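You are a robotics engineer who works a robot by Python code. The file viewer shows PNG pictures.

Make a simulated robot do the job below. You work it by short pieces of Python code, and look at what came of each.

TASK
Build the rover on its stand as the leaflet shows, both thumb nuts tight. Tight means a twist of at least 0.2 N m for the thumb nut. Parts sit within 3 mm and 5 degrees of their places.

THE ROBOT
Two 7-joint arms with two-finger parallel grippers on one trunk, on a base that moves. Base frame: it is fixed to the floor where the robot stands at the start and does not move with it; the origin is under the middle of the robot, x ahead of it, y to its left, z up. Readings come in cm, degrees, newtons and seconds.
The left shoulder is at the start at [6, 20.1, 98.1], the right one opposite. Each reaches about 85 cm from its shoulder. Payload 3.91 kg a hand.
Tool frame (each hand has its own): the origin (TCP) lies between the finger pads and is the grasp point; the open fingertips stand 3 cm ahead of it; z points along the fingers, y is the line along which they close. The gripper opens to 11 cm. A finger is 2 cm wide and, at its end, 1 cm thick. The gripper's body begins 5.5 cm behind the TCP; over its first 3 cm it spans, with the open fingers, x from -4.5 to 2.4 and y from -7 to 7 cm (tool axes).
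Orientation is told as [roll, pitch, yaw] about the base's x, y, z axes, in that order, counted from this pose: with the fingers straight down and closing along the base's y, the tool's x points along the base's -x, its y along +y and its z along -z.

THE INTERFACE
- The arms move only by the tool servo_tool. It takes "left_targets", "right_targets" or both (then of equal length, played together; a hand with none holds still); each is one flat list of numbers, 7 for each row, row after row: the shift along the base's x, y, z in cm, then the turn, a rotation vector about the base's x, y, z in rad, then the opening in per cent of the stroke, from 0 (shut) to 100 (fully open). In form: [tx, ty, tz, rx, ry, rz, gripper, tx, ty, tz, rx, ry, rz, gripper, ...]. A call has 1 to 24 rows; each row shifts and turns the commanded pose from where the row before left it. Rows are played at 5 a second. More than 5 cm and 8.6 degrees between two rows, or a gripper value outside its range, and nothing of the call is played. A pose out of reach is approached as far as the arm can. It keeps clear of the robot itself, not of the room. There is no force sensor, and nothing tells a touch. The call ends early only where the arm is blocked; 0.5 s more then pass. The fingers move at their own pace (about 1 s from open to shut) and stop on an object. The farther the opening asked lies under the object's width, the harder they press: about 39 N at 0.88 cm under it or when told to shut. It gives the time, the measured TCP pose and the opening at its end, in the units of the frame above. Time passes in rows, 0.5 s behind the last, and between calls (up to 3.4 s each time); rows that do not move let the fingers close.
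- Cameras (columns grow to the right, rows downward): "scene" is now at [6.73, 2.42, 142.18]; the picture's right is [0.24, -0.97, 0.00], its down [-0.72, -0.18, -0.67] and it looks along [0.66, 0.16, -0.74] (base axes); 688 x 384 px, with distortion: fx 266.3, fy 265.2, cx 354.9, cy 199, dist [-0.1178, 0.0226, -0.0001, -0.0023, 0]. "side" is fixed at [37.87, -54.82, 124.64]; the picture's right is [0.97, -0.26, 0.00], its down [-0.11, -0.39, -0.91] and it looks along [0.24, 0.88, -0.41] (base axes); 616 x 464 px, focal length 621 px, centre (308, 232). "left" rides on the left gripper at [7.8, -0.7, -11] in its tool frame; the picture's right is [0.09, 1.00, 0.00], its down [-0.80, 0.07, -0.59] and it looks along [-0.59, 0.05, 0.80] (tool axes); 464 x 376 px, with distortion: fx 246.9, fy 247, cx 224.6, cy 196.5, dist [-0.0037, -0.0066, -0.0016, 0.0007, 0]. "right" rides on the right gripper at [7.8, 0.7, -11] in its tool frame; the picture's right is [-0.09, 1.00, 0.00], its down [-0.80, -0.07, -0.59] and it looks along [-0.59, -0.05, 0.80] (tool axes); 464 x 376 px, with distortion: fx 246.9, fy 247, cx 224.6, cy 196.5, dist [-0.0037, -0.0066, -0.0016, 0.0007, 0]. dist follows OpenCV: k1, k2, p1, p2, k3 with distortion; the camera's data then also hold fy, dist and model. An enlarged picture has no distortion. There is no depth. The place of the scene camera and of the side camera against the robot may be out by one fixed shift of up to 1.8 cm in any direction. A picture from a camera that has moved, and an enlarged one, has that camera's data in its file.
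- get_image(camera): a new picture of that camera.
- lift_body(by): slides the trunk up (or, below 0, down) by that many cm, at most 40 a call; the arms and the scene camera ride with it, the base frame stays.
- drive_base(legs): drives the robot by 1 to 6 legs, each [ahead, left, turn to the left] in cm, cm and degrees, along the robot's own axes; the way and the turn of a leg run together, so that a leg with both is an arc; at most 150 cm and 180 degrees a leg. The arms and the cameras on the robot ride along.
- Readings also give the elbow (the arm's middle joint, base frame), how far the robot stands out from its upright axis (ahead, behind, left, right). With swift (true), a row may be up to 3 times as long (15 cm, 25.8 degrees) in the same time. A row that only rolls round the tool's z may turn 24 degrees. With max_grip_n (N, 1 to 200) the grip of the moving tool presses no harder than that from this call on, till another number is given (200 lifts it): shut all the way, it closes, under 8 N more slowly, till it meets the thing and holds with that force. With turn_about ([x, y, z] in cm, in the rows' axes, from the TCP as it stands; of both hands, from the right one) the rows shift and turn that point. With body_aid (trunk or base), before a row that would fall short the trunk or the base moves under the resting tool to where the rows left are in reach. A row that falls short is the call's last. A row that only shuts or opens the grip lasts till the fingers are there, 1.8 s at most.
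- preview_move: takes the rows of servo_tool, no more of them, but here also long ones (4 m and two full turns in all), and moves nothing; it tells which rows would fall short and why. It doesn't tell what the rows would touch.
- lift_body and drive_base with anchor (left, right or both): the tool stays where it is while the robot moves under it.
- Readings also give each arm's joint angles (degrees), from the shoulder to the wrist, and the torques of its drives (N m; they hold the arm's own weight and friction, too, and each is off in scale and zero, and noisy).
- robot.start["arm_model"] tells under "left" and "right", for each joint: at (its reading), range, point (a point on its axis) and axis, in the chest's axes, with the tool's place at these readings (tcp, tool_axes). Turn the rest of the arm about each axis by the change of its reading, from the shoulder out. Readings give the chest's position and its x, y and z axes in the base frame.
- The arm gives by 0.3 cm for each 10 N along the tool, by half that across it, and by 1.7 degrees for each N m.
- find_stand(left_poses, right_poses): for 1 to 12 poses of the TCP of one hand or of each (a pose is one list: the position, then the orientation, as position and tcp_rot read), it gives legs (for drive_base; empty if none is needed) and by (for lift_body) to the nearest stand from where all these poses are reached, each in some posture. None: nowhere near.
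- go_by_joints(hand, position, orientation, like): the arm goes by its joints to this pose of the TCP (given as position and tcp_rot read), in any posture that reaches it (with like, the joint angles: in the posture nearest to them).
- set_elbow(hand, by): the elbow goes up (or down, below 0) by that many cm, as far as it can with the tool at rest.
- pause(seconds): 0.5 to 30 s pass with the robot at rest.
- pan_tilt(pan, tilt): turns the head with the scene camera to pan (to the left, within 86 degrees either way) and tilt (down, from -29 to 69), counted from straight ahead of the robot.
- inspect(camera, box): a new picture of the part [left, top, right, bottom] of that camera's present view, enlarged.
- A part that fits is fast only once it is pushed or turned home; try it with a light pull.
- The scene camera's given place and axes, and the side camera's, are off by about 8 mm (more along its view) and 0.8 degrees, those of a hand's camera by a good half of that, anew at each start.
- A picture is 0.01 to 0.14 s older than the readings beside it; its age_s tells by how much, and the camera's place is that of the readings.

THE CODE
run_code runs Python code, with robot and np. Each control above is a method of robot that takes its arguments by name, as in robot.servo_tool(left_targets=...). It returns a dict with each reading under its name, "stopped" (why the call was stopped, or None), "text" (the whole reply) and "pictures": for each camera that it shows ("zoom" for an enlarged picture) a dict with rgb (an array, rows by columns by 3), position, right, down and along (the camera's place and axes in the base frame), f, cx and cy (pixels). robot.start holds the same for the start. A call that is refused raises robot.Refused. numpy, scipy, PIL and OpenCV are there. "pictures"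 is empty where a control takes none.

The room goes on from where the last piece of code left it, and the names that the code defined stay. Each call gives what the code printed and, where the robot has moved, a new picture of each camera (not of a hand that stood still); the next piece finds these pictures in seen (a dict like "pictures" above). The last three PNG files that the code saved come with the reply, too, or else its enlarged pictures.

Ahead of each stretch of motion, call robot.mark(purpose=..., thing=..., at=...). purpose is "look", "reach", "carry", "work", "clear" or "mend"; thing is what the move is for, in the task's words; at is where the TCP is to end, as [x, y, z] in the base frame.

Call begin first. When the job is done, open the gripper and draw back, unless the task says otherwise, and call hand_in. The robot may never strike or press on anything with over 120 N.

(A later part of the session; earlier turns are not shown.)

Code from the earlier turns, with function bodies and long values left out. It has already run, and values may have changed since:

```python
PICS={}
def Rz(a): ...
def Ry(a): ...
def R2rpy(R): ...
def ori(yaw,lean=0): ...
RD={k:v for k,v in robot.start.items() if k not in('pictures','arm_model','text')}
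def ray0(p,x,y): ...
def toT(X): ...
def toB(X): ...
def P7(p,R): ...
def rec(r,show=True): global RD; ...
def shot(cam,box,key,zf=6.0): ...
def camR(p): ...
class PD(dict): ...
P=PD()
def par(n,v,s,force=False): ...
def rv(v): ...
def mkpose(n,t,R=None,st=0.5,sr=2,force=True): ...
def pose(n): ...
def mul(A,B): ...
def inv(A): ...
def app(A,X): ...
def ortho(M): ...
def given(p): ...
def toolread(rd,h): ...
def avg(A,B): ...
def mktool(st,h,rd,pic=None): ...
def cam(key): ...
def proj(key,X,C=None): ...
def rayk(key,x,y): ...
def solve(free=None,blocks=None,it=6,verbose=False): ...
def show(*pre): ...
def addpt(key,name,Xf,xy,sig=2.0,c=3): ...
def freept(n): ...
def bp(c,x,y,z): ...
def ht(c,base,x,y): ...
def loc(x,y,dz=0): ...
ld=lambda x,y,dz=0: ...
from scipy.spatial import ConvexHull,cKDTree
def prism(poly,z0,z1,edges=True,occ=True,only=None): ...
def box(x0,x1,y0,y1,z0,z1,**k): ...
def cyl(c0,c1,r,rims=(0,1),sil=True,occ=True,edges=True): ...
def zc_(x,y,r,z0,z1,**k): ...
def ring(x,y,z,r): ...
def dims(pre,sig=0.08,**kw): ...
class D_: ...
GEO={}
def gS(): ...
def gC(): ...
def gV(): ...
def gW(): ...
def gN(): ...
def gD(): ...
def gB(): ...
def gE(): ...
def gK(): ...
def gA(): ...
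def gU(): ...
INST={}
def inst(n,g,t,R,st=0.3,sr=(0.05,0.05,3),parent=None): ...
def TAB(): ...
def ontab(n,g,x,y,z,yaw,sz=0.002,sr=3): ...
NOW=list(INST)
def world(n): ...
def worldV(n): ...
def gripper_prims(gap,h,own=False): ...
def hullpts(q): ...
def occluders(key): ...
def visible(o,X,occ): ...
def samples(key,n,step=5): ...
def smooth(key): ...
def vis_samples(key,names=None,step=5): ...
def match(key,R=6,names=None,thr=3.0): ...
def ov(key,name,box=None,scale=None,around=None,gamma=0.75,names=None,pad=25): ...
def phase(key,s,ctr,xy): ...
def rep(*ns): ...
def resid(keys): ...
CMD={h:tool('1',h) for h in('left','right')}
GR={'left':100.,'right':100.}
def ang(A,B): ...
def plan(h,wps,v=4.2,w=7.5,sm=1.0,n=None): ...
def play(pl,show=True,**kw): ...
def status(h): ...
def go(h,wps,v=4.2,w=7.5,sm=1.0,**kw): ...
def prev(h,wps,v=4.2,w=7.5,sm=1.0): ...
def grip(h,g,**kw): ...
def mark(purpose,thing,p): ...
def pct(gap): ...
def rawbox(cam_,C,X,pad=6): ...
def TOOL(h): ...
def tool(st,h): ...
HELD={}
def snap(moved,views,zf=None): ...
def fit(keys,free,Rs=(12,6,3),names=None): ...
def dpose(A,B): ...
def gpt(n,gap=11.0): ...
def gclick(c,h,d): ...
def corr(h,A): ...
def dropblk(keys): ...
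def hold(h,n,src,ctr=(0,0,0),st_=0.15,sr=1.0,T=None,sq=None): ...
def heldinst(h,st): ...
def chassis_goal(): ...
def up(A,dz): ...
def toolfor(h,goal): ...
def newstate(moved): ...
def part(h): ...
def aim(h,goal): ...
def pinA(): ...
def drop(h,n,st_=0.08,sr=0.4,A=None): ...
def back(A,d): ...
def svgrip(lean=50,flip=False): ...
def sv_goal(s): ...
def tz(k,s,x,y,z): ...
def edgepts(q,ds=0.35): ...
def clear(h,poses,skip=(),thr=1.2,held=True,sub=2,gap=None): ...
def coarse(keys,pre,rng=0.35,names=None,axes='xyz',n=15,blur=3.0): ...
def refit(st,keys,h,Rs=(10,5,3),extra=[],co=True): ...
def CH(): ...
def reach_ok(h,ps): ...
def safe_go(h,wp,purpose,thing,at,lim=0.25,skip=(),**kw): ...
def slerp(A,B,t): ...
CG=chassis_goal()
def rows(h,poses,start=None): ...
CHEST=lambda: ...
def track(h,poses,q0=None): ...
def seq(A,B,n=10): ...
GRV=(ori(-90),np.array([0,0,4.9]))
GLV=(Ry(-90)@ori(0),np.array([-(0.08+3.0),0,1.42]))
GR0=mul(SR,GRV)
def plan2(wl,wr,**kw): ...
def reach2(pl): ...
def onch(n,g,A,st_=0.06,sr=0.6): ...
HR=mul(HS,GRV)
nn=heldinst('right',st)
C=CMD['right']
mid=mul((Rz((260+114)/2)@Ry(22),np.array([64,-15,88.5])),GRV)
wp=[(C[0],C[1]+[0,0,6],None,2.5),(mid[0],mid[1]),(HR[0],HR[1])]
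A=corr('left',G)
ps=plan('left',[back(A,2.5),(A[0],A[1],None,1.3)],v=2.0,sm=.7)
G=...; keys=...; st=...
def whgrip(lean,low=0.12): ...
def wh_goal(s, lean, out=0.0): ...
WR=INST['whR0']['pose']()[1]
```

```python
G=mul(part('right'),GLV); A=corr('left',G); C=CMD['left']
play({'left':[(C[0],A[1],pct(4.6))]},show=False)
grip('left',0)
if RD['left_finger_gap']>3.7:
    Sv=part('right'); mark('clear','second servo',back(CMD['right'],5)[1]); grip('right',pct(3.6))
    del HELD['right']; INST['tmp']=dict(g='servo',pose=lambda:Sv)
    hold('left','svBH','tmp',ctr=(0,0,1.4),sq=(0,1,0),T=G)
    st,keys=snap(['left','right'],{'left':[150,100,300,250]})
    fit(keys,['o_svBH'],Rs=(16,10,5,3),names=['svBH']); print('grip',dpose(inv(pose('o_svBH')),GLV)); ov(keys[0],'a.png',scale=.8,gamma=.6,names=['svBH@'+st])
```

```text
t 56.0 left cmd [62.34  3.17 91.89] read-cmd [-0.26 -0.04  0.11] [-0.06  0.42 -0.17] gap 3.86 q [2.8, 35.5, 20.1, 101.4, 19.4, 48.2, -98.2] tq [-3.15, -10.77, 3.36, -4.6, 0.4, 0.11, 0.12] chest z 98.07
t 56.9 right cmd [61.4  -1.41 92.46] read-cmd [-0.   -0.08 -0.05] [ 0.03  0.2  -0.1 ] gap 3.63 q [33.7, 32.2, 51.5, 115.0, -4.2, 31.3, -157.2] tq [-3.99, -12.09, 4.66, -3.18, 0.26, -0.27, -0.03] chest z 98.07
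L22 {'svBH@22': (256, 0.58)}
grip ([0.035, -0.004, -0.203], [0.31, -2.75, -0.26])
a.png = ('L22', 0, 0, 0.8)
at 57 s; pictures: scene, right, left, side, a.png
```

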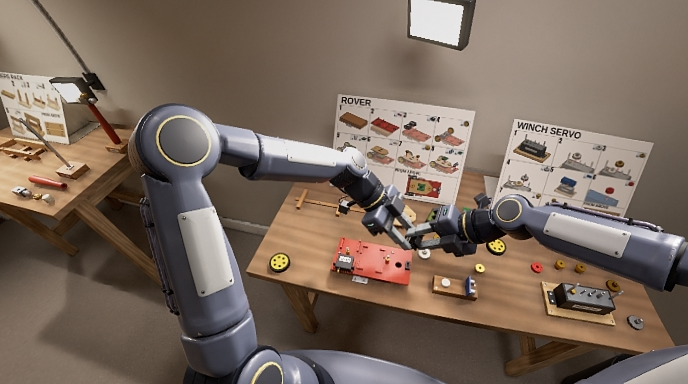

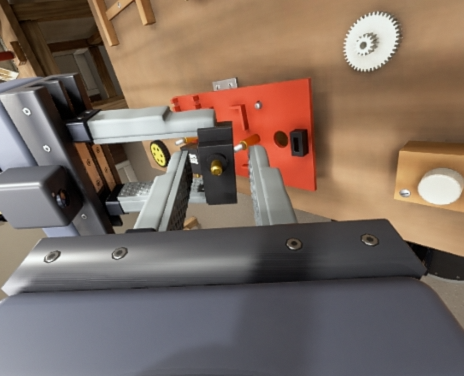

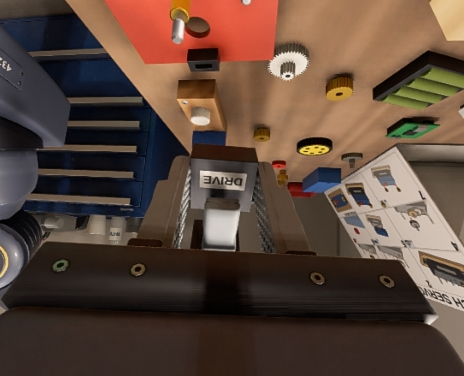

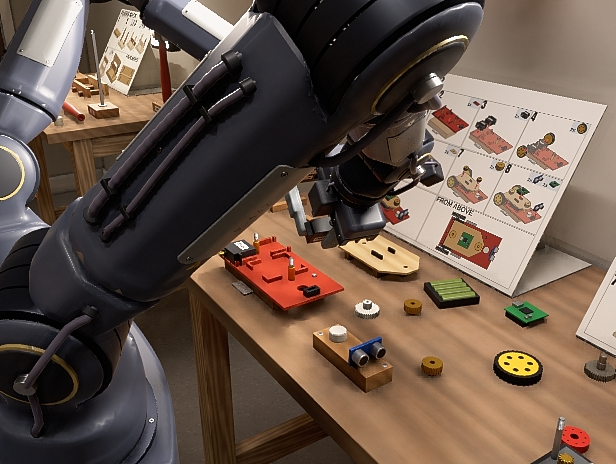

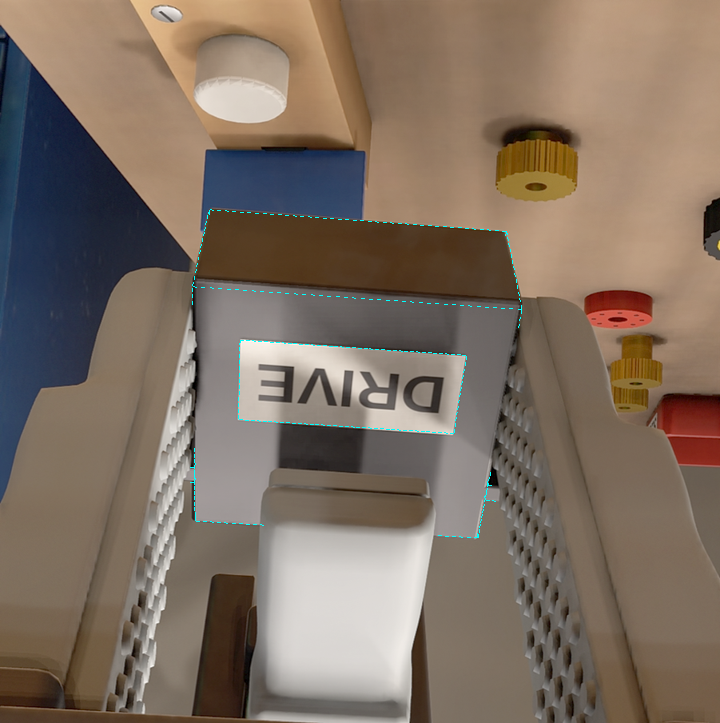

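```python
dropblk(keys); hold('left','svBH','tmp',ctr=(0,0,1.4),sq=(0,1,0),T=G)
st,keys=snap(['left','right'],{'left':[130,10,320,250],'right':[140,60,330,230]})
stat=[n for n in NOW]
print(coarse(keys[:1],'Tl_'+st,names=stat),coarse(keys[1:],'Tr_'+st,names=stat)); fit(keys,['Tl_'+st+'.','Tr_'+st+'.'],Rs=(8,4,3),names=stat)
print(coarse(keys,'o_svBH',rng=.3,names=['svBH'])); fit(keys,['Tl_'+st+'.','Tr_'+st+'.','o_svBH'],Rs=(8,5,3)); print('grip',dpose(inv(pose('o_svBH')),GLV))
goal=mul(CH(),sv_goal(1)); G=toolfor('left',goal); C=CMD['left']; off=np.array([0.2,0,-0.13])
GWR=whgrip(-50); PKR=mul((Rz(90),INST['whR0']['pose']()[1]),GWR); Cr=CMD['right']
wl=[(C[0],C[1]+[0,0,0.0],None),(G[0],G[1]+off+[0.6,0,4.5]),(G[0],G[1]+off+[0,0,2.6],None,1.5),(G[0],G[1]+off+[0,0,1.25],None,1.0)]
pre=back(PKR,4); wr=[(Cr[0],back(Cr,5)[1],pct(3.8),2.5),(slerp(Cr[0],pre[0],.8),pre[1]+[-1,1,5],pct(6.5)),(pre[0],pre[1],pct(7.0),2.5)]
pr=plan('right',wr); pl={'left':[(C[0],C[1],0)]*3+plan('left',wl,n=max(len(pr)-3,len(plan('left',wl))))}; pl['right']=plan('right',wr,n=len(pl['left']))
b1=clear('left',pl['left'],skip=('other hand',)); b2=clear('right',pl['right'],skip=('other hand',))
print([np.round(p[1]-Cr[1],1).tolist() for p in pl['right'][:5]])
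if reach2(pl) and all(v[0]>.15 for v in [*b1.values(),*b2.values()]):
    mark('carry','second servo',G[1]); play(pl)
    st,keys=snap(['left','right'],{'left':[100,30,350,255],'side':['svBH','ch'],'right':[100,60,380,250],'scene':['svBH','ch']})
    print(coarse(keys[2:3],'Tr_'+st)); fit(keys[:1],['o_svBH'],Rs=(10,5,3),names=['svBH'])
    refit(st,keys,'left',extra=['o_svBH'])
    print('part-goal',dpose(part('left'),goal)); print('grip',dpose(inv(pose('o_svBH')),GLV)); ov(keys[0],'a.png',gamma=.6,around=['svBH@'+st],pad=200,scale=.9); ov(keys[1],'b.png',gamma=.6,around=['svBH@'+st],pad=80,scale=2.5)
```

```text
[-0.    0.18  0.1 ] [-0.    0.08  0.05]
L23 {'whR0': (169, 0.39), 'n20': (117, 0.38), 'block': (241, 0.31), 'cas0': (120, 0.85), 'sen0': (88, 0.47), 'ch': (408, 0.66)}
R23 {'stand': (92, 0.87), 'whL0': (192, 0.34), 'ch': (824, 0.36), 'svA': (108, 0.61)}
[-0.04  0.   -0.1 ]
L23 {'whR0': (171, 0.36), 'n20': (117, 0.46), 'block': (241, 0.37), 'cas0': (121, 0.8), 'sen0': (90, 0.39), 'ch': (408, 0.76), 'svBH@23': (278, 0.79)}
R23 {'stand': (92, 0.83), 'whL0': (192, 0.37), 'ch': (829, 0.37), 'svA': (99, 0.69), 'svBH@23': (729, 0.46)}
grip ([0.084, 0.0, -0.061], [-0.27, -0.62, -0.17])
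23 rows; clearance {('other hand', 'tip'): (0.62, 5.5), ('other hand', 'finger'): (0.56, 5.5), ('other hand', 'held'): (0.07, 6.0), ('ch', 'held'): (0.24, 23.0), ('stand', 'held'): (1.12, 22.0), ('ch', 'tip'): (1.17, 23.0)}
23 rows; clearance {('other hand', 'tip'): (0.76, 0.5), ('other hand', 'wrist'): (0.81, 21.5)}
[[-0.1, -0.4, 0.4], [-0.3, -1.4, 1.5], [-0.4, -2.8, 2.7], [-0.1, -4.0, 3.1], [0.6, -4.9, 2.7]]
at 57 s; pictures: scene, side, 865_zoom.png, 866_zoom.png, 867_zoom.png
```

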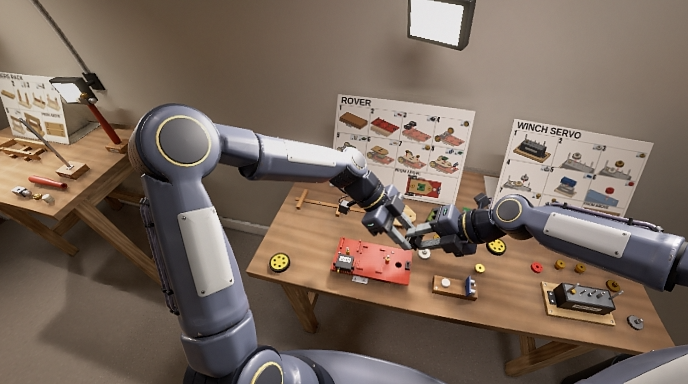

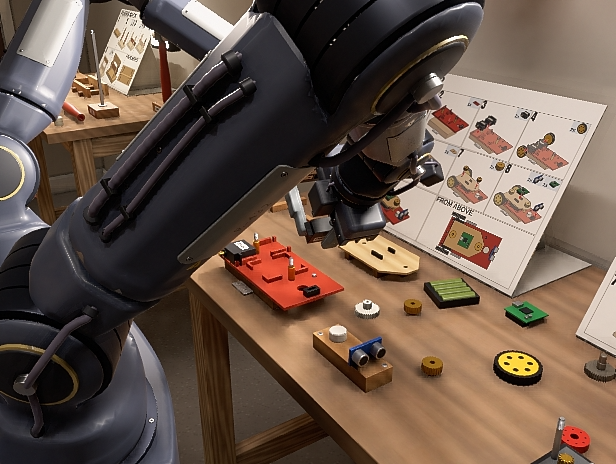

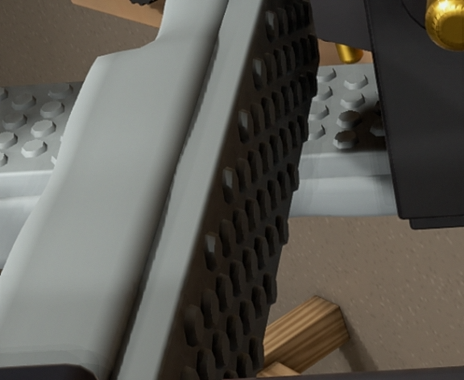

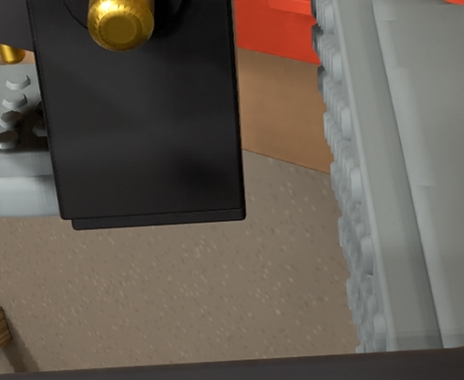

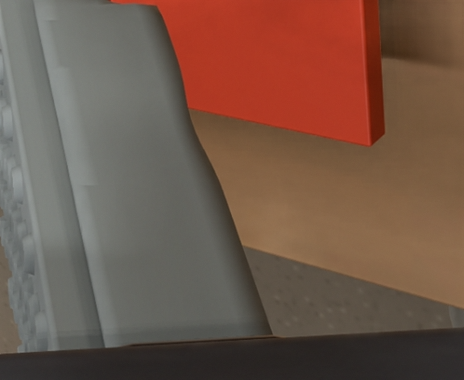

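```python
_clear=clear
def clear(h,poses,skip=(),**kw):
    if 'other hand' in skip:
        o='left' if h=='right' else 'right'; sv=CMD[o]; CMD[o]=(sv[0],sv[1]+[0,0,200]); r=_clear(h,poses,skip,**kw); CMD[o]=sv; return r
    return _clear(h,poses,skip,**kw)
def hands_gap(pl):
    out=[]
    for a,b in zip(pl['left'],pl['right']):
        Ls=[]
        for h,q in(('left',a),('right',b)):
            pr=gripper_prims(RD[h+'_finger_gap'] if h in HELD else q[2]*.11,h)
            if h in HELD: pr+=[dict(x,V=app(pose('o_'+HELD[h][0]),x['V'])) for x in GEO[HELD[h][1]]() if x['occ']]
            Ls.append(app(q[:2],np.vstack([edgepts(x) for x in pr])))
        out.append(round(float(cKDTree(Ls[0]).query(Ls[1])[0].min()),1))
    return out
hg=hands_gap(pl); print(hg)
if min(hg)>0.4:
    mark('carry','second servo',G[1]); play(pl)
    st,keys=snap(['left','right'],{'left':[100,30,350,255],'side':['svBH','ch'],'right':[100,60,380,250],'scene':['svBH','ch']})
    print(coarse(keys[2:3],'Tr_'+st)); fit(keys[:1],['o_svBH'],Rs=(10,5,3),names=['svBH'])
    refit(st,keys,'left',extra=['o_svBH'])
    print('part-goal',dpose(part('left'),goal)); print('grip',dpose(inv(pose('o_svBH')),GLV)); ov(keys[0],'a.png',gamma=.6,around=['svBH@'+st],pad=200,scale=.9); ov(keys[1],'b.png',gamma=.6,around=['svBH@'+st],pad=80,scale=2.5)
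```

```text
[0.7, 0.8, 2.0, 2.7, 3.3, 4.2, 5.8, 7.7, 9.9, 10.7, 11.3, 11.8, 12.4, 12.8, 13.4, 12.8, 11.7, 10.8, 9.9, 8.9, 8.4, 8.4, 8.4]
t 62.4 left cmd [62.18 16.31 86.02] read-cmd [-0.06 -0.02  0.04] [ 0.    0.25 -0.46] gap 3.86 q [-38.7, 34.9, -31.4, 107.2, -3.2, 45.6, 14.6] tq [-2.66, -8.05, 0.49, -4.86, 0.0, 0.01, 0.14] chest z 98.04
t 62.4 right cmd [ 73.28 -19.45  83.47] read-cmd [-0.16 -0.03  0.04] [ 0.3   0.06 -0.08] gap 7.0 q [-15.3, 58.3, -2.9, 79.9, -64.6, 82.3, -41.1] tq [-6.05, -18.3, 0.95, -3.29, -0.46, 0.48, -0.08] chest z 98.04
[-0.05  0.2   0.02]
L24 {'svBH@24': (284, 0.38)}
coarse [-0.07  0.1  -0.03]
L24 {'stand': (4, 0.59), 'deck0': (7, 0.26), 'ch': (848, 0.59), 'svA': (398, 0.64), 'svBH@24': (315, 0.61)}
D24 {'stand': (137, 0.44), 'deck0': (36, 0.18), 'ch': (887, 0.38), 'svA': (250, 0.5), 'svBH@24': (136, 0.67)}
R24 {'whR0': (346, 0.21), 'n20': (60, 0.73)}
S24 {'stand': (95, 0.48), 'deck0': (8, 0.05), 'ch': (529, 0.41), 'svA': (151, 0.45), 'svBH@24': (29, 0.25)}
true-cmd ([-0.175, 0.023, 0.104], [0.01, 0.25, -0.32])
part-goal ([0.001, 0.031, 1.233], [-0.09, 1.08, -0.06])
grip ([0.067, -0.01, -0.094], [-0.01, -1.46, -0.1])
a.png = ('L24', 278, 483, 0.9)
b.png = ('D24', 182, 0, 2.5)
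at 62 s; pictures: scene, right, left, side, a.png, b.png
```

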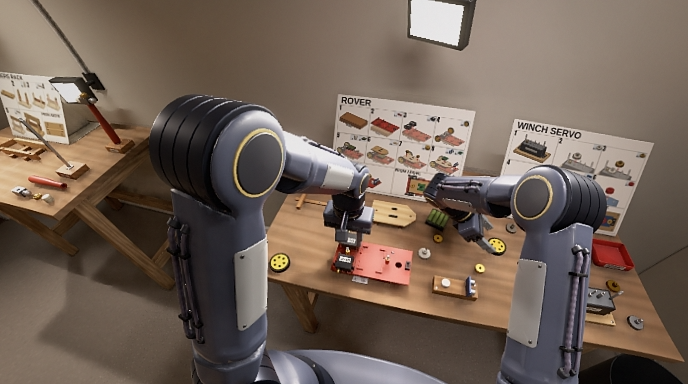

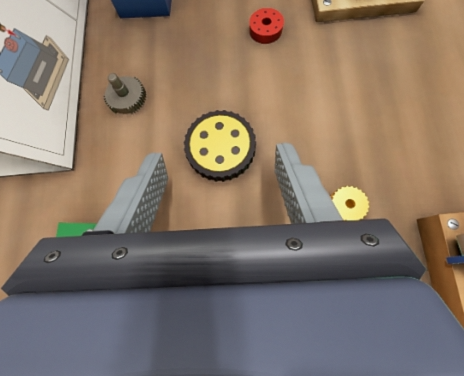

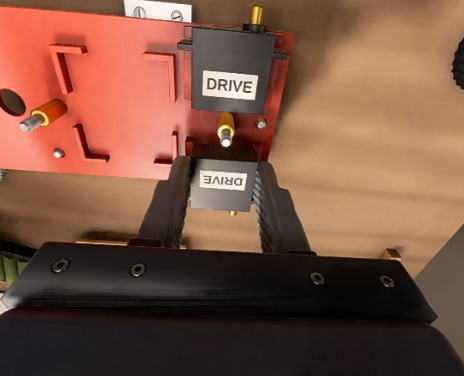

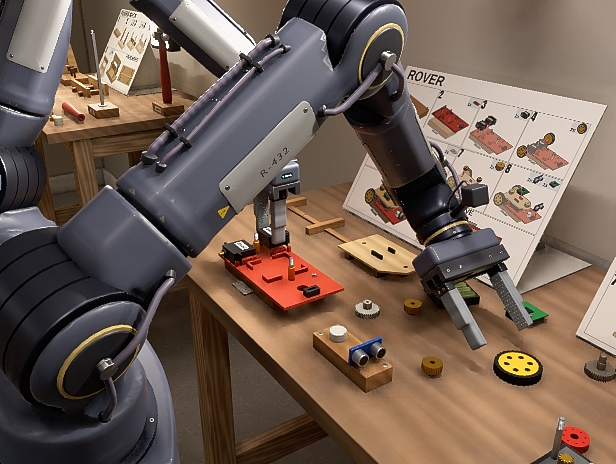

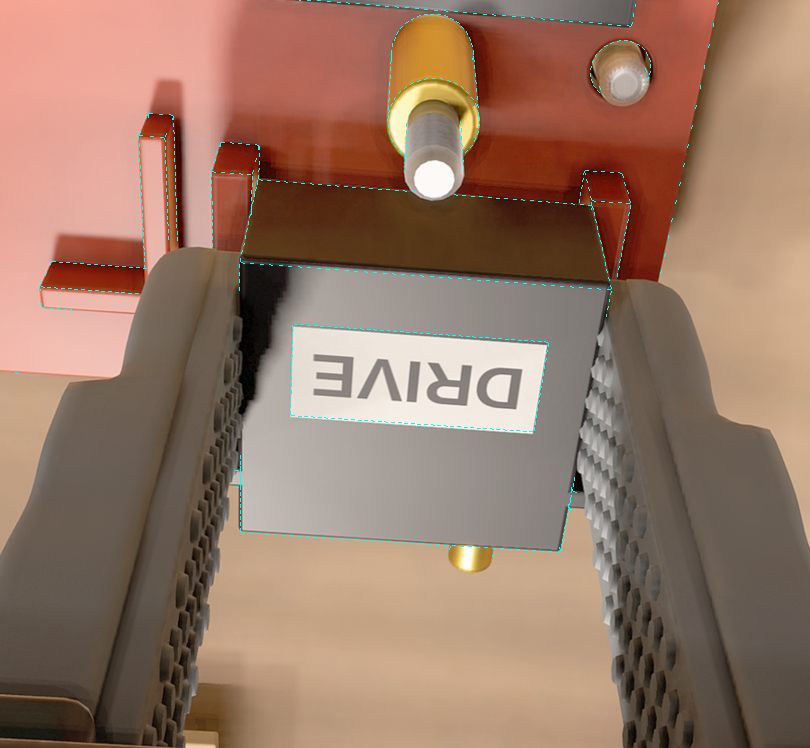

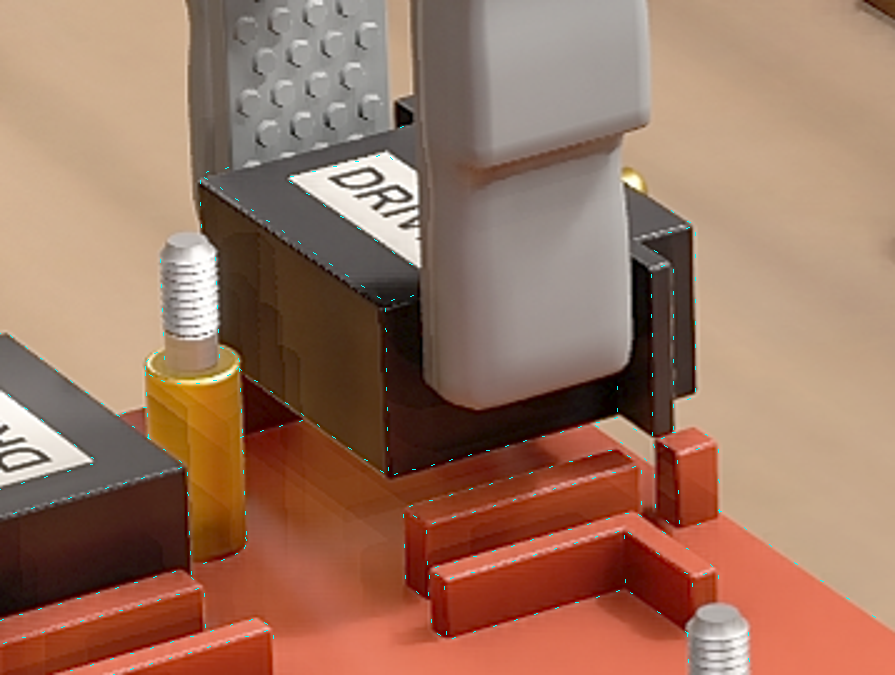

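```python
C=CMD['left']; go('left',[(C[0],C[1]+[0.02,-0.02,-0.68])],v=0.5,sm=0.5)
st,keys=snap(['left'],{'left':[130,60,320,255],'side':['svBH']})
refit(st,keys,'left'); e=dpose(part('left'),goal); print('part-goal',e)
if e[0][2]<0.7:
    C=CMD['left']; mark('work','second servo',C[1]+[0,0,-1.0])
    go('left',[(C[0],C[1]+[0,0,-e[0][2]-0.48])],v=0.4,sm=0.5)
    st,keys=snap(['left'],{'left':[130,10,320,255],'side':['svBH','ch']})
    refit(st,keys,'left',extra=['o_svBH','o_ch.'])
    goal=mul(CH(),sv_goal(1)); print('chassis-goal',dpose(CH(),CG)); print('part-goal',dpose(part('left'),goal)); print('grip',dpose(inv(pose('o_svBH')),GLV))
ov(keys[1],'b.png',gamma=.6,around=['svBH@'+st],pad=80,scale=2.5)
```

```text
t 63.3 left cmd [62.2  16.29 85.34] read-cmd [-0.29  0.02  0.09] [ 0.    0.25 -0.46] gap 3.86 q [-38.2, 35.6, -31.2, 107.6, -3.0, 44.5, 14.3] tq [-2.49, -8.27, 0.54, -4.39, -0.02, -0.08, 0.08] chest z 98.04
coarse [0.05 0.07 0.03]
L25 {'stand': (4, 0.44), 'ch': (633, 0.47), 'svA': (229, 0.87), 'svBH@25': (314, 0.57)}
D25 {'stand': (21, 0.38), 'ch': (529, 0.46), 'svA': (228, 0.53), 'svBH@25': (112, 0.81)}
true-cmd ([-0.237, 0.052, 0.2], [0.11, 0.17, -0.4])
part-goal ([-0.037, 0.046, 0.646], [0.01, 1.0, -0.13])
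t 64.3 left cmd [62.2  16.29 84.21] read-cmd [-0.21  0.02  0.74] [-0.    0.55 -0.26] gap 3.86 q [-37.4, 36.5, -30.8, 107.5, -2.7, 43.8, 14.0] tq [-0.56, -4.69, 0.16, -2.44, -0.13, -0.78, 0.07] chest z 98.07
coarse [ 0.07  0.03 -0.04]
L26 {'stand': (28, 0.32), 'ch': (829, 0.71), 'svA': (601, 0.75), 'svBH@26': (266, 0.5)}
D26 {'stand': (137, 0.43), 'deck0': (36, 0.15), 'ch': (845, 0.35), 'svA': (250, 0.46), 'svBH@26': (100, 0.7)}
true-cmd ([-0.202, 0.084, 0.742], [0.11, 0.51, -0.33])
chassis-goal ([0.031, 0.042, 0.042], [0.01, 0.03, 0.28])
part-goal ([-0.031, 0.047, 0.064], [-0.02, 0.89, -0.25])
grip ([0.073, -0.009, -0.058], [-0.16, -1.0, -0.05])
b.png = ('D26', 182, 0, 2.5)
at 64 s; pictures: scene, left, side, b.png
```

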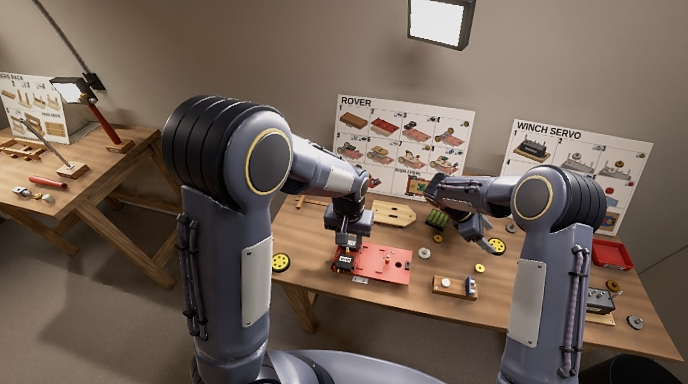

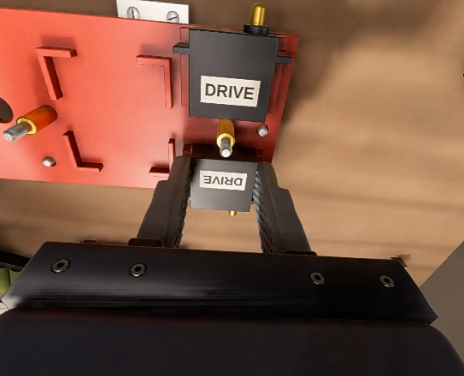

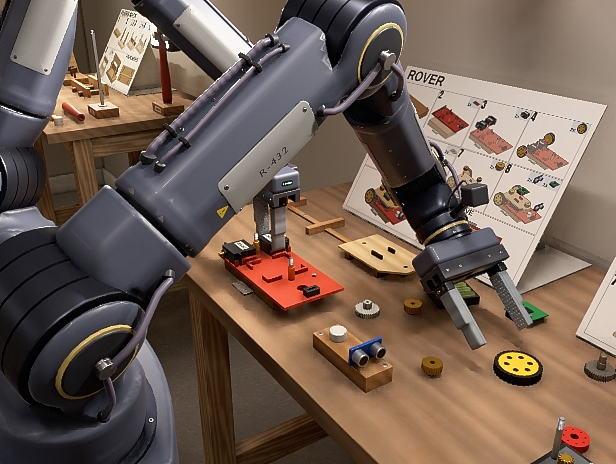

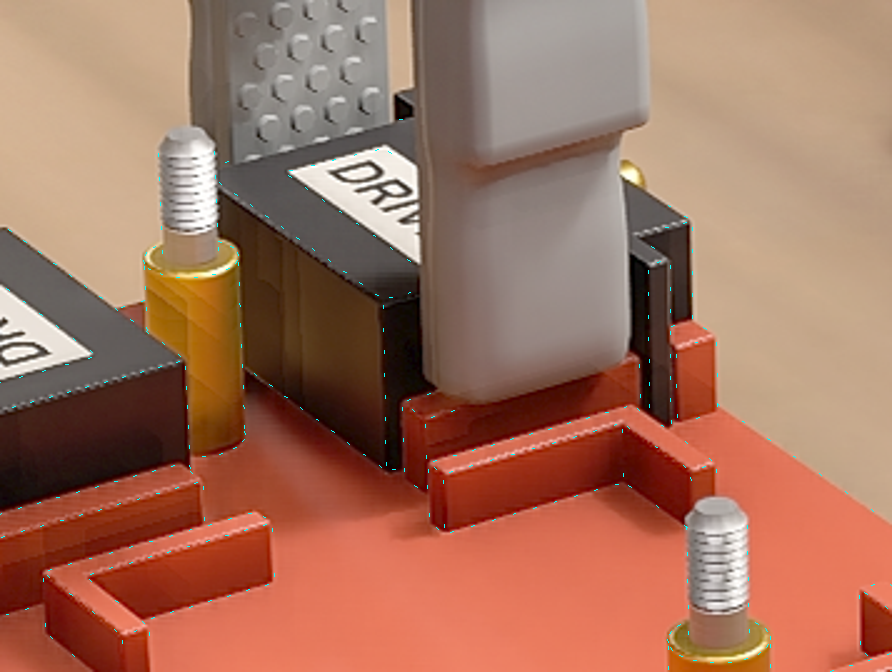

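```python
A=part('left'); del HELD['left']; onch('svB','servo',A)
C=CMD['left']; mark('clear','second servo',C[1]+[0,0,6])
play({'left':[(C[0],C[1]+[0,0,0.5],pct(5.0)),(C[0],C[1]+[0,0,0.5],pct(5.0))]},show=False)
GWL=whgrip(48); PKL=mul((Rz(-70),INST['whL0']['pose']()[1]),GWL); C=CMD['left']; pre=back(PKL,4)
wl=[(C[0],C[1]+[0,0,5],pct(5.2),2.5),(slerp(C[0],pre[0],.75),pre[1]+[2,-4,6],pct(6.5)),(pre[0],pre[1]+[0.2,0,-0.1],pct(7),2.5)]
ps=plan('left',wl); b=clear('left',ps)
A=corr('right',PKR); pr=plan('right',[A],v=1.2)
pl={'left':ps,'right':[(*CMD['right'],GR['right'])]*(len(ps)-len(pr))+pr}
if reach2(pl):
    mark('reach','wheels',PKR[1]); play(pl)
    st,keys=snap(['left','right'],{'right':[100,40,400,250],'side':['svA','ch'],'left':[100,20,350,250]})
    print(coarse(keys[2:],'Tl_'+st)); refit(st,keys,'right',extra=['o_ch.','o_svA.','o_svB.']); print('tool-grasp',dpose(TOOL('right'),PKR)); print('svA',dpose(pose('o_svA'),sv_goal(-1)),'svB',dpose(pose('o_svB'),sv_goal(1)),'ch',dpose(CH(),CG)); ov(keys[0],'a.png',scale=.55)
```

```text
16 rows; clearance {('ch', 'tip'): (0.18, 0.5), ('svB', 'tip'): (0.09, 0.5), ('svB', 'finger'): (0.75, 0.5)}
t 69.3 left cmd [52.36 37.98 83.57] read-cmd [-0.24  0.18  0.03] [-0.09  0.25  0.  ] gap 6.99 q [28.4, 25.0, -27.5, 111.3, 41.8, 67.3, -152.1] tq [-1.7, -9.7, 0.63, -3.03, 0.27, 0.67, 0.17] chest z 98.08
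t 69.3 right cmd [ 73.37 -22.62  80.79] read-cmd [-0.01 -0.04  0.04] [ 0.53  0.18 -0.15] gap 7.0 q [-11.8, 59.7, -4.7, 80.9, -67.0, 77.5, -40.5] tq [-5.79, -17.52, 0.62, -3.45, -0.53, 0.4, -0.02] chest z 98.08
[ 0.07 -0.02  0.05]
coarse [-0.03  0.23  0.14]
R27 {'whR0': (383, 0.36)}
D27 {'stand': (138, 0.42), 'deck0': (35, 0.2), 'ch': (874, 0.4), 'svA': (249, 0.38), 'svB': (181, 0.66)}
L27 {'stand': (193, 0.74), 'whL0': (398, 0.4), 'deck0': (121, 0.57), 'batt0': (17, 0.35), 'board0': (17, 0.46), 'block': (7, 0.5), 'cas0': (32, 1.37), 'sen0': (23, 0.63), 'ch': (461, 0.53), 'svA': (254, 0.61), 'svB': (198, 0.72)}
true-cmd ([0.007, 0.127, 0.077], [0.41, 0.13, 0.01])
tool-grasp ([0.097, 0.024, -0.036], [0.18, 0.07, 0.01])
svA ([0.059, -0.033, 0.028], [-0.48, -0.04, -0.24]) svB ([-0.019, 0.031, 0.049], [-0.33, 0.51, 0.09]) ch ([0.028, 0.05, 0.048], [-0.0, -0.01, 0.21])
a.png = ('R27', 0, 0, 0.55)
at 69 s; pictures: scene, right, left, side, a.png
```

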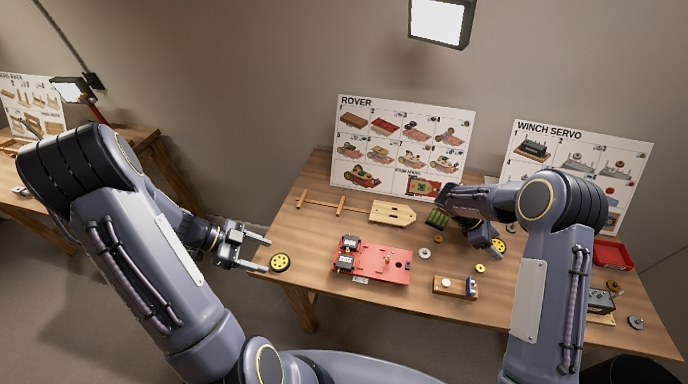

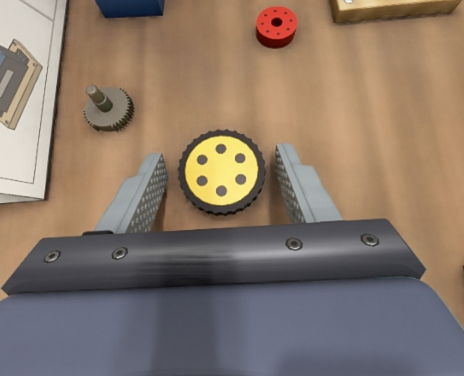

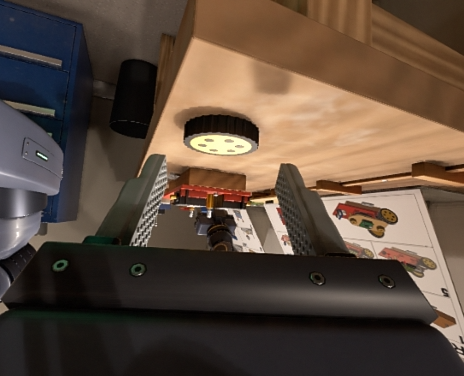

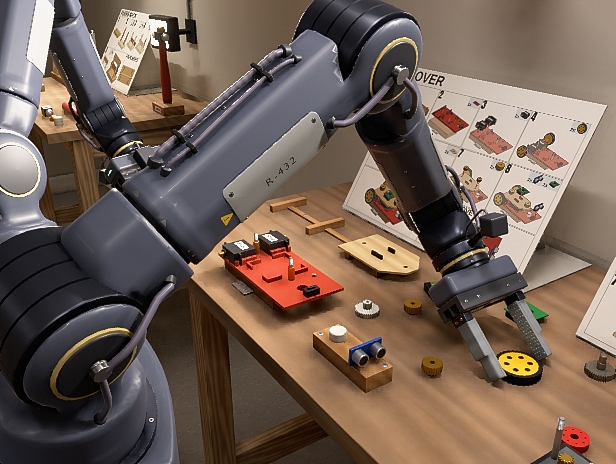

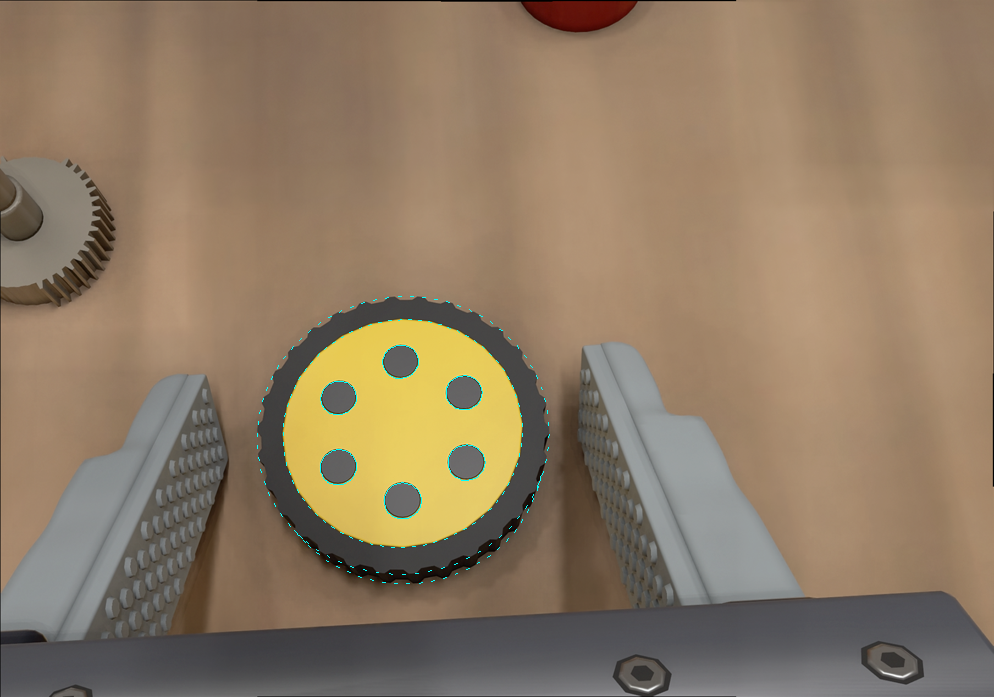

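```python
Tpre=TOOL('right')
grip('right',0,max_grip_n=28)
hold('right','whAH','whR0',ctr=(0,0,-.5),sr=1.5)
st,keys=snap(['right'],{'right':[160,110,290,235],'side':[460,310,570,400]})
print(coarse(keys[:1],'o_whAH',rng=.25,names=['whAH'])); fit(keys,['o_whAH','Tr_'+st+'.'],Rs=(10,5,3)); g0=pose('o_whAH'); show('o_whAH'); rep('whAH@'+st); ov(keys[1],'a.png',gamma=.6,scale=1.6)
C=CMD['right']; W1=(C[0],C[1]+[0,0,4]); goal=mul(mul(CH(),pose('o_svA')),mul(inv(sv_goal(-1)),wh_goal(-1,-50))); GF=mul(goal,GWR)
mid=(slerp(C[0],GF[0],0.4),np.array([68,-13,88.]))
if RD['right_finger_gap']>5.2 and safe_go('right',[(*W1,None,1.8),mid],'carry','wheel',GF[1],v=3,w=6):
    st,keys=snap(['right'],{'right':[160,110,290,235]})
    fit(keys,['o_whAH'],Rs=(10,5,3),names=['whAH']); print('creep',dpose(pose('o_whAH'),g0)); ov(keys[0],'b.png',gamma=.6,scale=.8,names=['whAH@'+st])
```

```text
t 70.9 right cmd [ 73.37 -22.62  80.79] read-cmd [-0.04 -0.01  0.05] [0.13 0.31 0.1 ] gap 5.49 q [-12.0, 59.9, -4.8, 80.8, -67.0, 77.8, -40.5] tq [-6.17, -17.94, 0.61, -3.31, -0.48, 0.46, -0.02] chest z 98.08
[-0.04  0.   -0.05]
R28 {'whAH@28': (386, 0.24)}
D28 {'board0': (49, 0.3), 'whAH@28': (237, 0.21)}
o_whAH .x=-0.179(0.009) .a=0.050(0.154) .y=0.004(0.002) .b=-0.096(0.175) .z=2.254(0.014) .c=0.110(0.144)
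whAH@28 [73.327, -24.138, 79.271] [-0.12, -0.04, -31.81]
a.png = ('D28', 0, 0, 1.6)
13 rows; clearance {('table', 'tip'): (0.17, 0.5), ('table', 'held'): (0.17, 0.5)}
t 74.0 right cmd [ 68. -13.  88.] read-cmd [-0.24 -0.05  0.15] [-0.02 -0.12 -0.08] gap 5.49 q [-16.6, 38.7, 3.4, 96.8, -50.7, 66.1, -3.9] tq [-5.13, -14.1, 2.04, -4.18, -0.3, 0.22, 0.0] chest z 98.11
R29 {'whAH@29': (374, 0.13)}
creep ([-0.004, -0.0, 0.005], [0.01, -0.16, -0.0])
b.png = ('R29', 0, 0, 0.8)
at 74 s; pictures: scene, right, side, a.png, b.png
```

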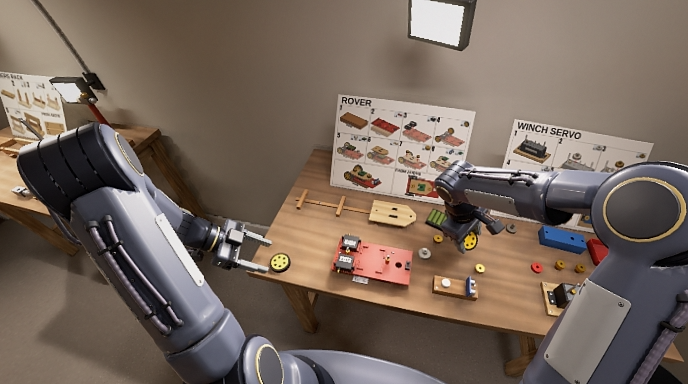

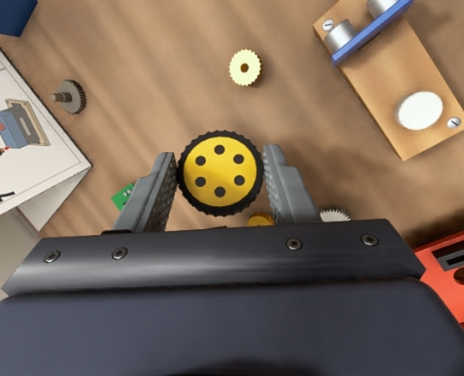

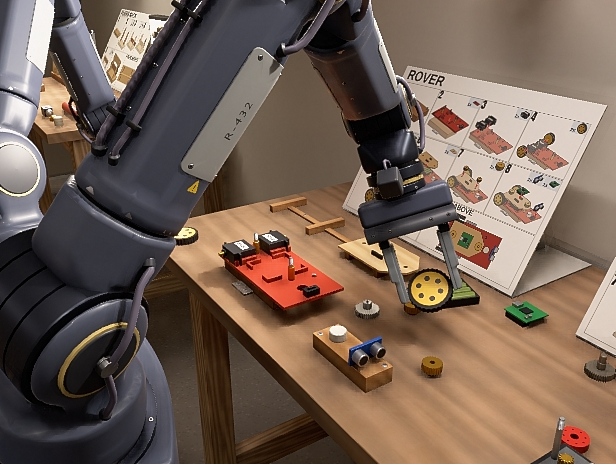

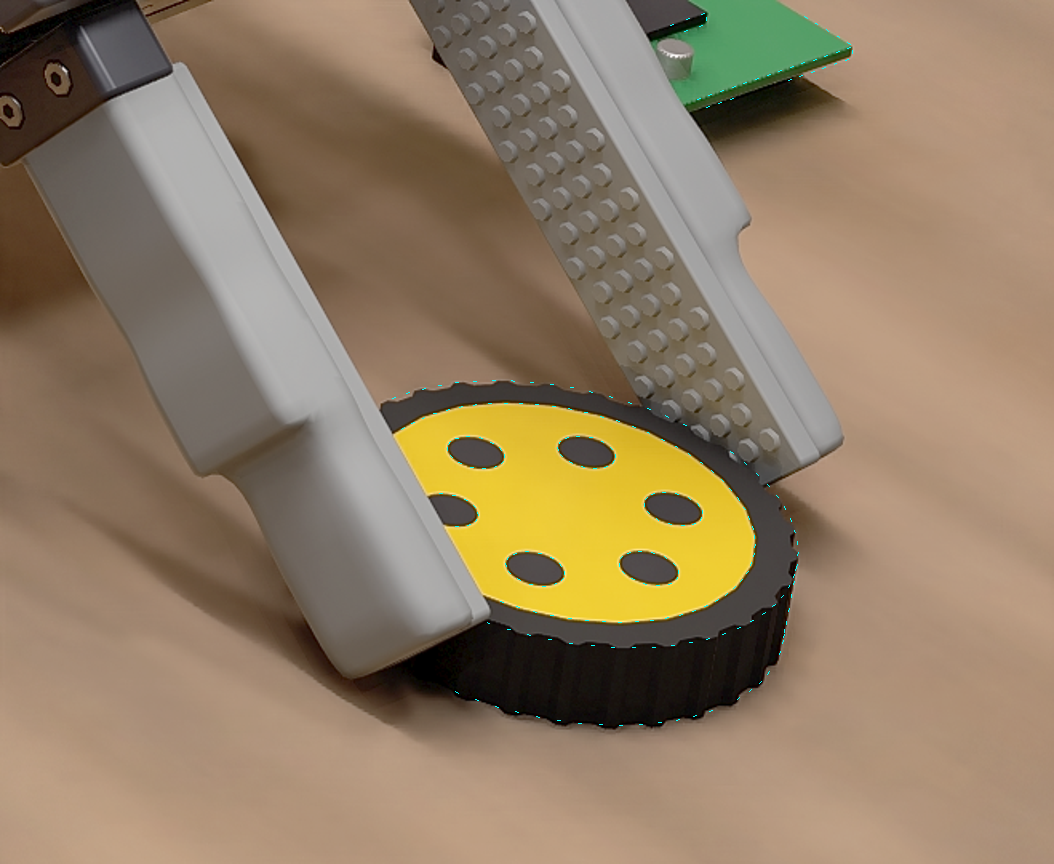

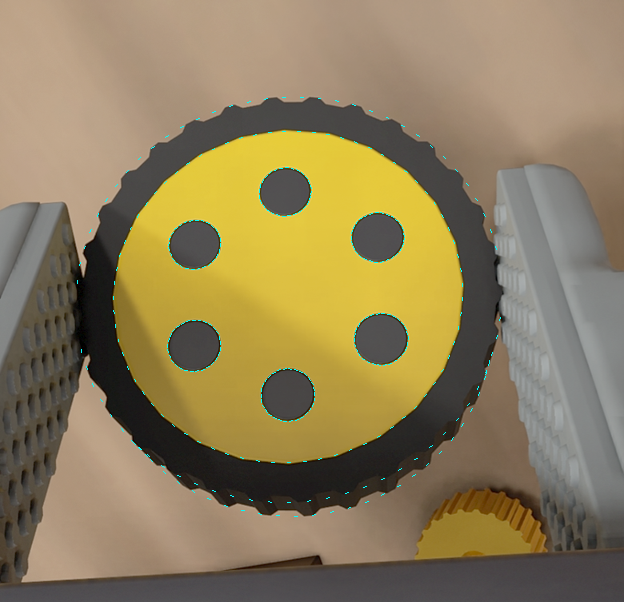

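```python
def wheel_in_tool(h):
    R,t=pose('o_'+HELD[h][0]); z=R[:,2]; y=np.array([0,1.,0]); y=y-z*(y@z); y/=np.linalg.norm(y); return (np.array([np.cross(y,z),y,z]).T,t)
def wgoal(s,lean,out=0): return mul(INST['svA' if s<0 else 'svB']['pose'](),mul(inv(sv_goal(s)),wh_goal(s,lean,out)))
def wtool(h,s,lean,out=0):
    A=wgoal(s,lean,out); B=mul(CH(),wh_goal(s,lean,out)); return mul((B[0],A[1]),inv(wheel_in_tool(h)))
def werr(h,s,lean):
    A=mul(TOOL(h),wheel_in_tool(h)); g=wgoal(s,lean); Rc=CH()[0]; bore=app(A,[0,0,-P['dW.t']]); gb=app(g,[0,0,-P['dW.t']])
    return ((bore-gb)@Rc).round(3).tolist(),np.degrees(np.cross(g[0][:,2],A[0][:,2])@Rc).round(2).tolist()
G=wtool('right',-1,-50,1.4); print(G[1],R2rpy(G[0])); C=CMD['right']; off=np.array([0.1,0,-0.1])
wp=[(slerp(C[0],G[0],.8),np.array([51,7,89.])),(G[0],G[1]+off+[-1.2,0,2.0],None,2.5),(G[0],G[1]+off+[-.6,0,0],None,1.5),(G[0],G[1]+off,None,1)]
if safe_go('right',wp,'carry','wheel',wtool('right',-1,-50)[1],v=3.5,w=6.5):
    st,keys=snap(['right'],{'right':[60,60,380,250],'side':['whAH','svA'],'left':['whAH','svA','svB'],'scene':['whAH','svA']})
    refit(st,keys,'right',extra=['o_whAH']); print('err',werr('right',-1,-50),'creep',dpose(pose('o_whAH'),g0))
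    ov(keys[0],'a.png',gamma=.6,scale=.6); ov(keys[1],'b.png',gamma=.6,scale=1.6); ov(keys[2],'c.png',gamma=.6,scale=1.2)
```

```text
[50.05 17.09 83.53] [  0.06 -39.93   1.36]
18 rows; clearance {('svA', 'held'): (0.63, 18.0), ('table', 'held'): (0.95, 18.0)}
t 77.8 right cmd [50.15 17.09 83.43] read-cmd [ 0.03 -0.14  0.07] [-0.27 -0.08  0.21] gap 5.49 q [-70.3, 53.6, -1.4, 113.7, -75.8, 44.2, 131.6] tq [-1.7, -13.95, -0.26, -2.98, -0.31, 0.33, -0.08] chest z 97.97
coarse [-0.08 -0.07  0.08]
R30 {'stand': (208, 0.78), 'n10': (38, 0.78), 'deck0': (65, 0.74), 'batt0': (44, 0.62), 'board0': (67, 0.34), 'ch': (429, 0.62), 'svA': (47, 1.14), 'svB': (106, 0.63), 'whAH@30': (392, 0.22)}
D30 {'stand': (87, 0.51), 'whL0': (6, 0.15), 'ch': (375, 0.41), 'svA': (251, 0.37), 'svB': (117, 0.74), 'whAH@30': (116, 0.58)}
L30 {'stand': (167, 0.78), 'deck0': (20, 0.4), 'batt0': (10, 0.25), 'board0': (11, 0.62), 'block': (4, 0.17), 'cas0': (14, 1.1), 'sen0': (14, 0.55), 'ch': (439, 0.5), 'svA': (254, 0.76), 'svB': (201, 0.74), 'whAH@30': (42, 0.55)}
S30 {'whL0': (96, 0.31), 'ch': (16, 0.16), 'svB': (10, 0.53)}
true-cmd ([-0.05, -0.095, 0.132], [-0.2, -0.04, 0.03])
err ([-1.331, -0.096, 0.026], [0.0, 0.03, -0.16]) creep ([-0.016, 0.002, 0.021], [0.36, -0.13, 0.26])
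a.png = ('R30', 0, 0, 0.6)
b.png = ('D30', 0, 0, 1.6)
c.png = ('L30', 0, 0, 1.2)
at 78 s; pictures: scene, right, side, a.png, b.png, c.png
```

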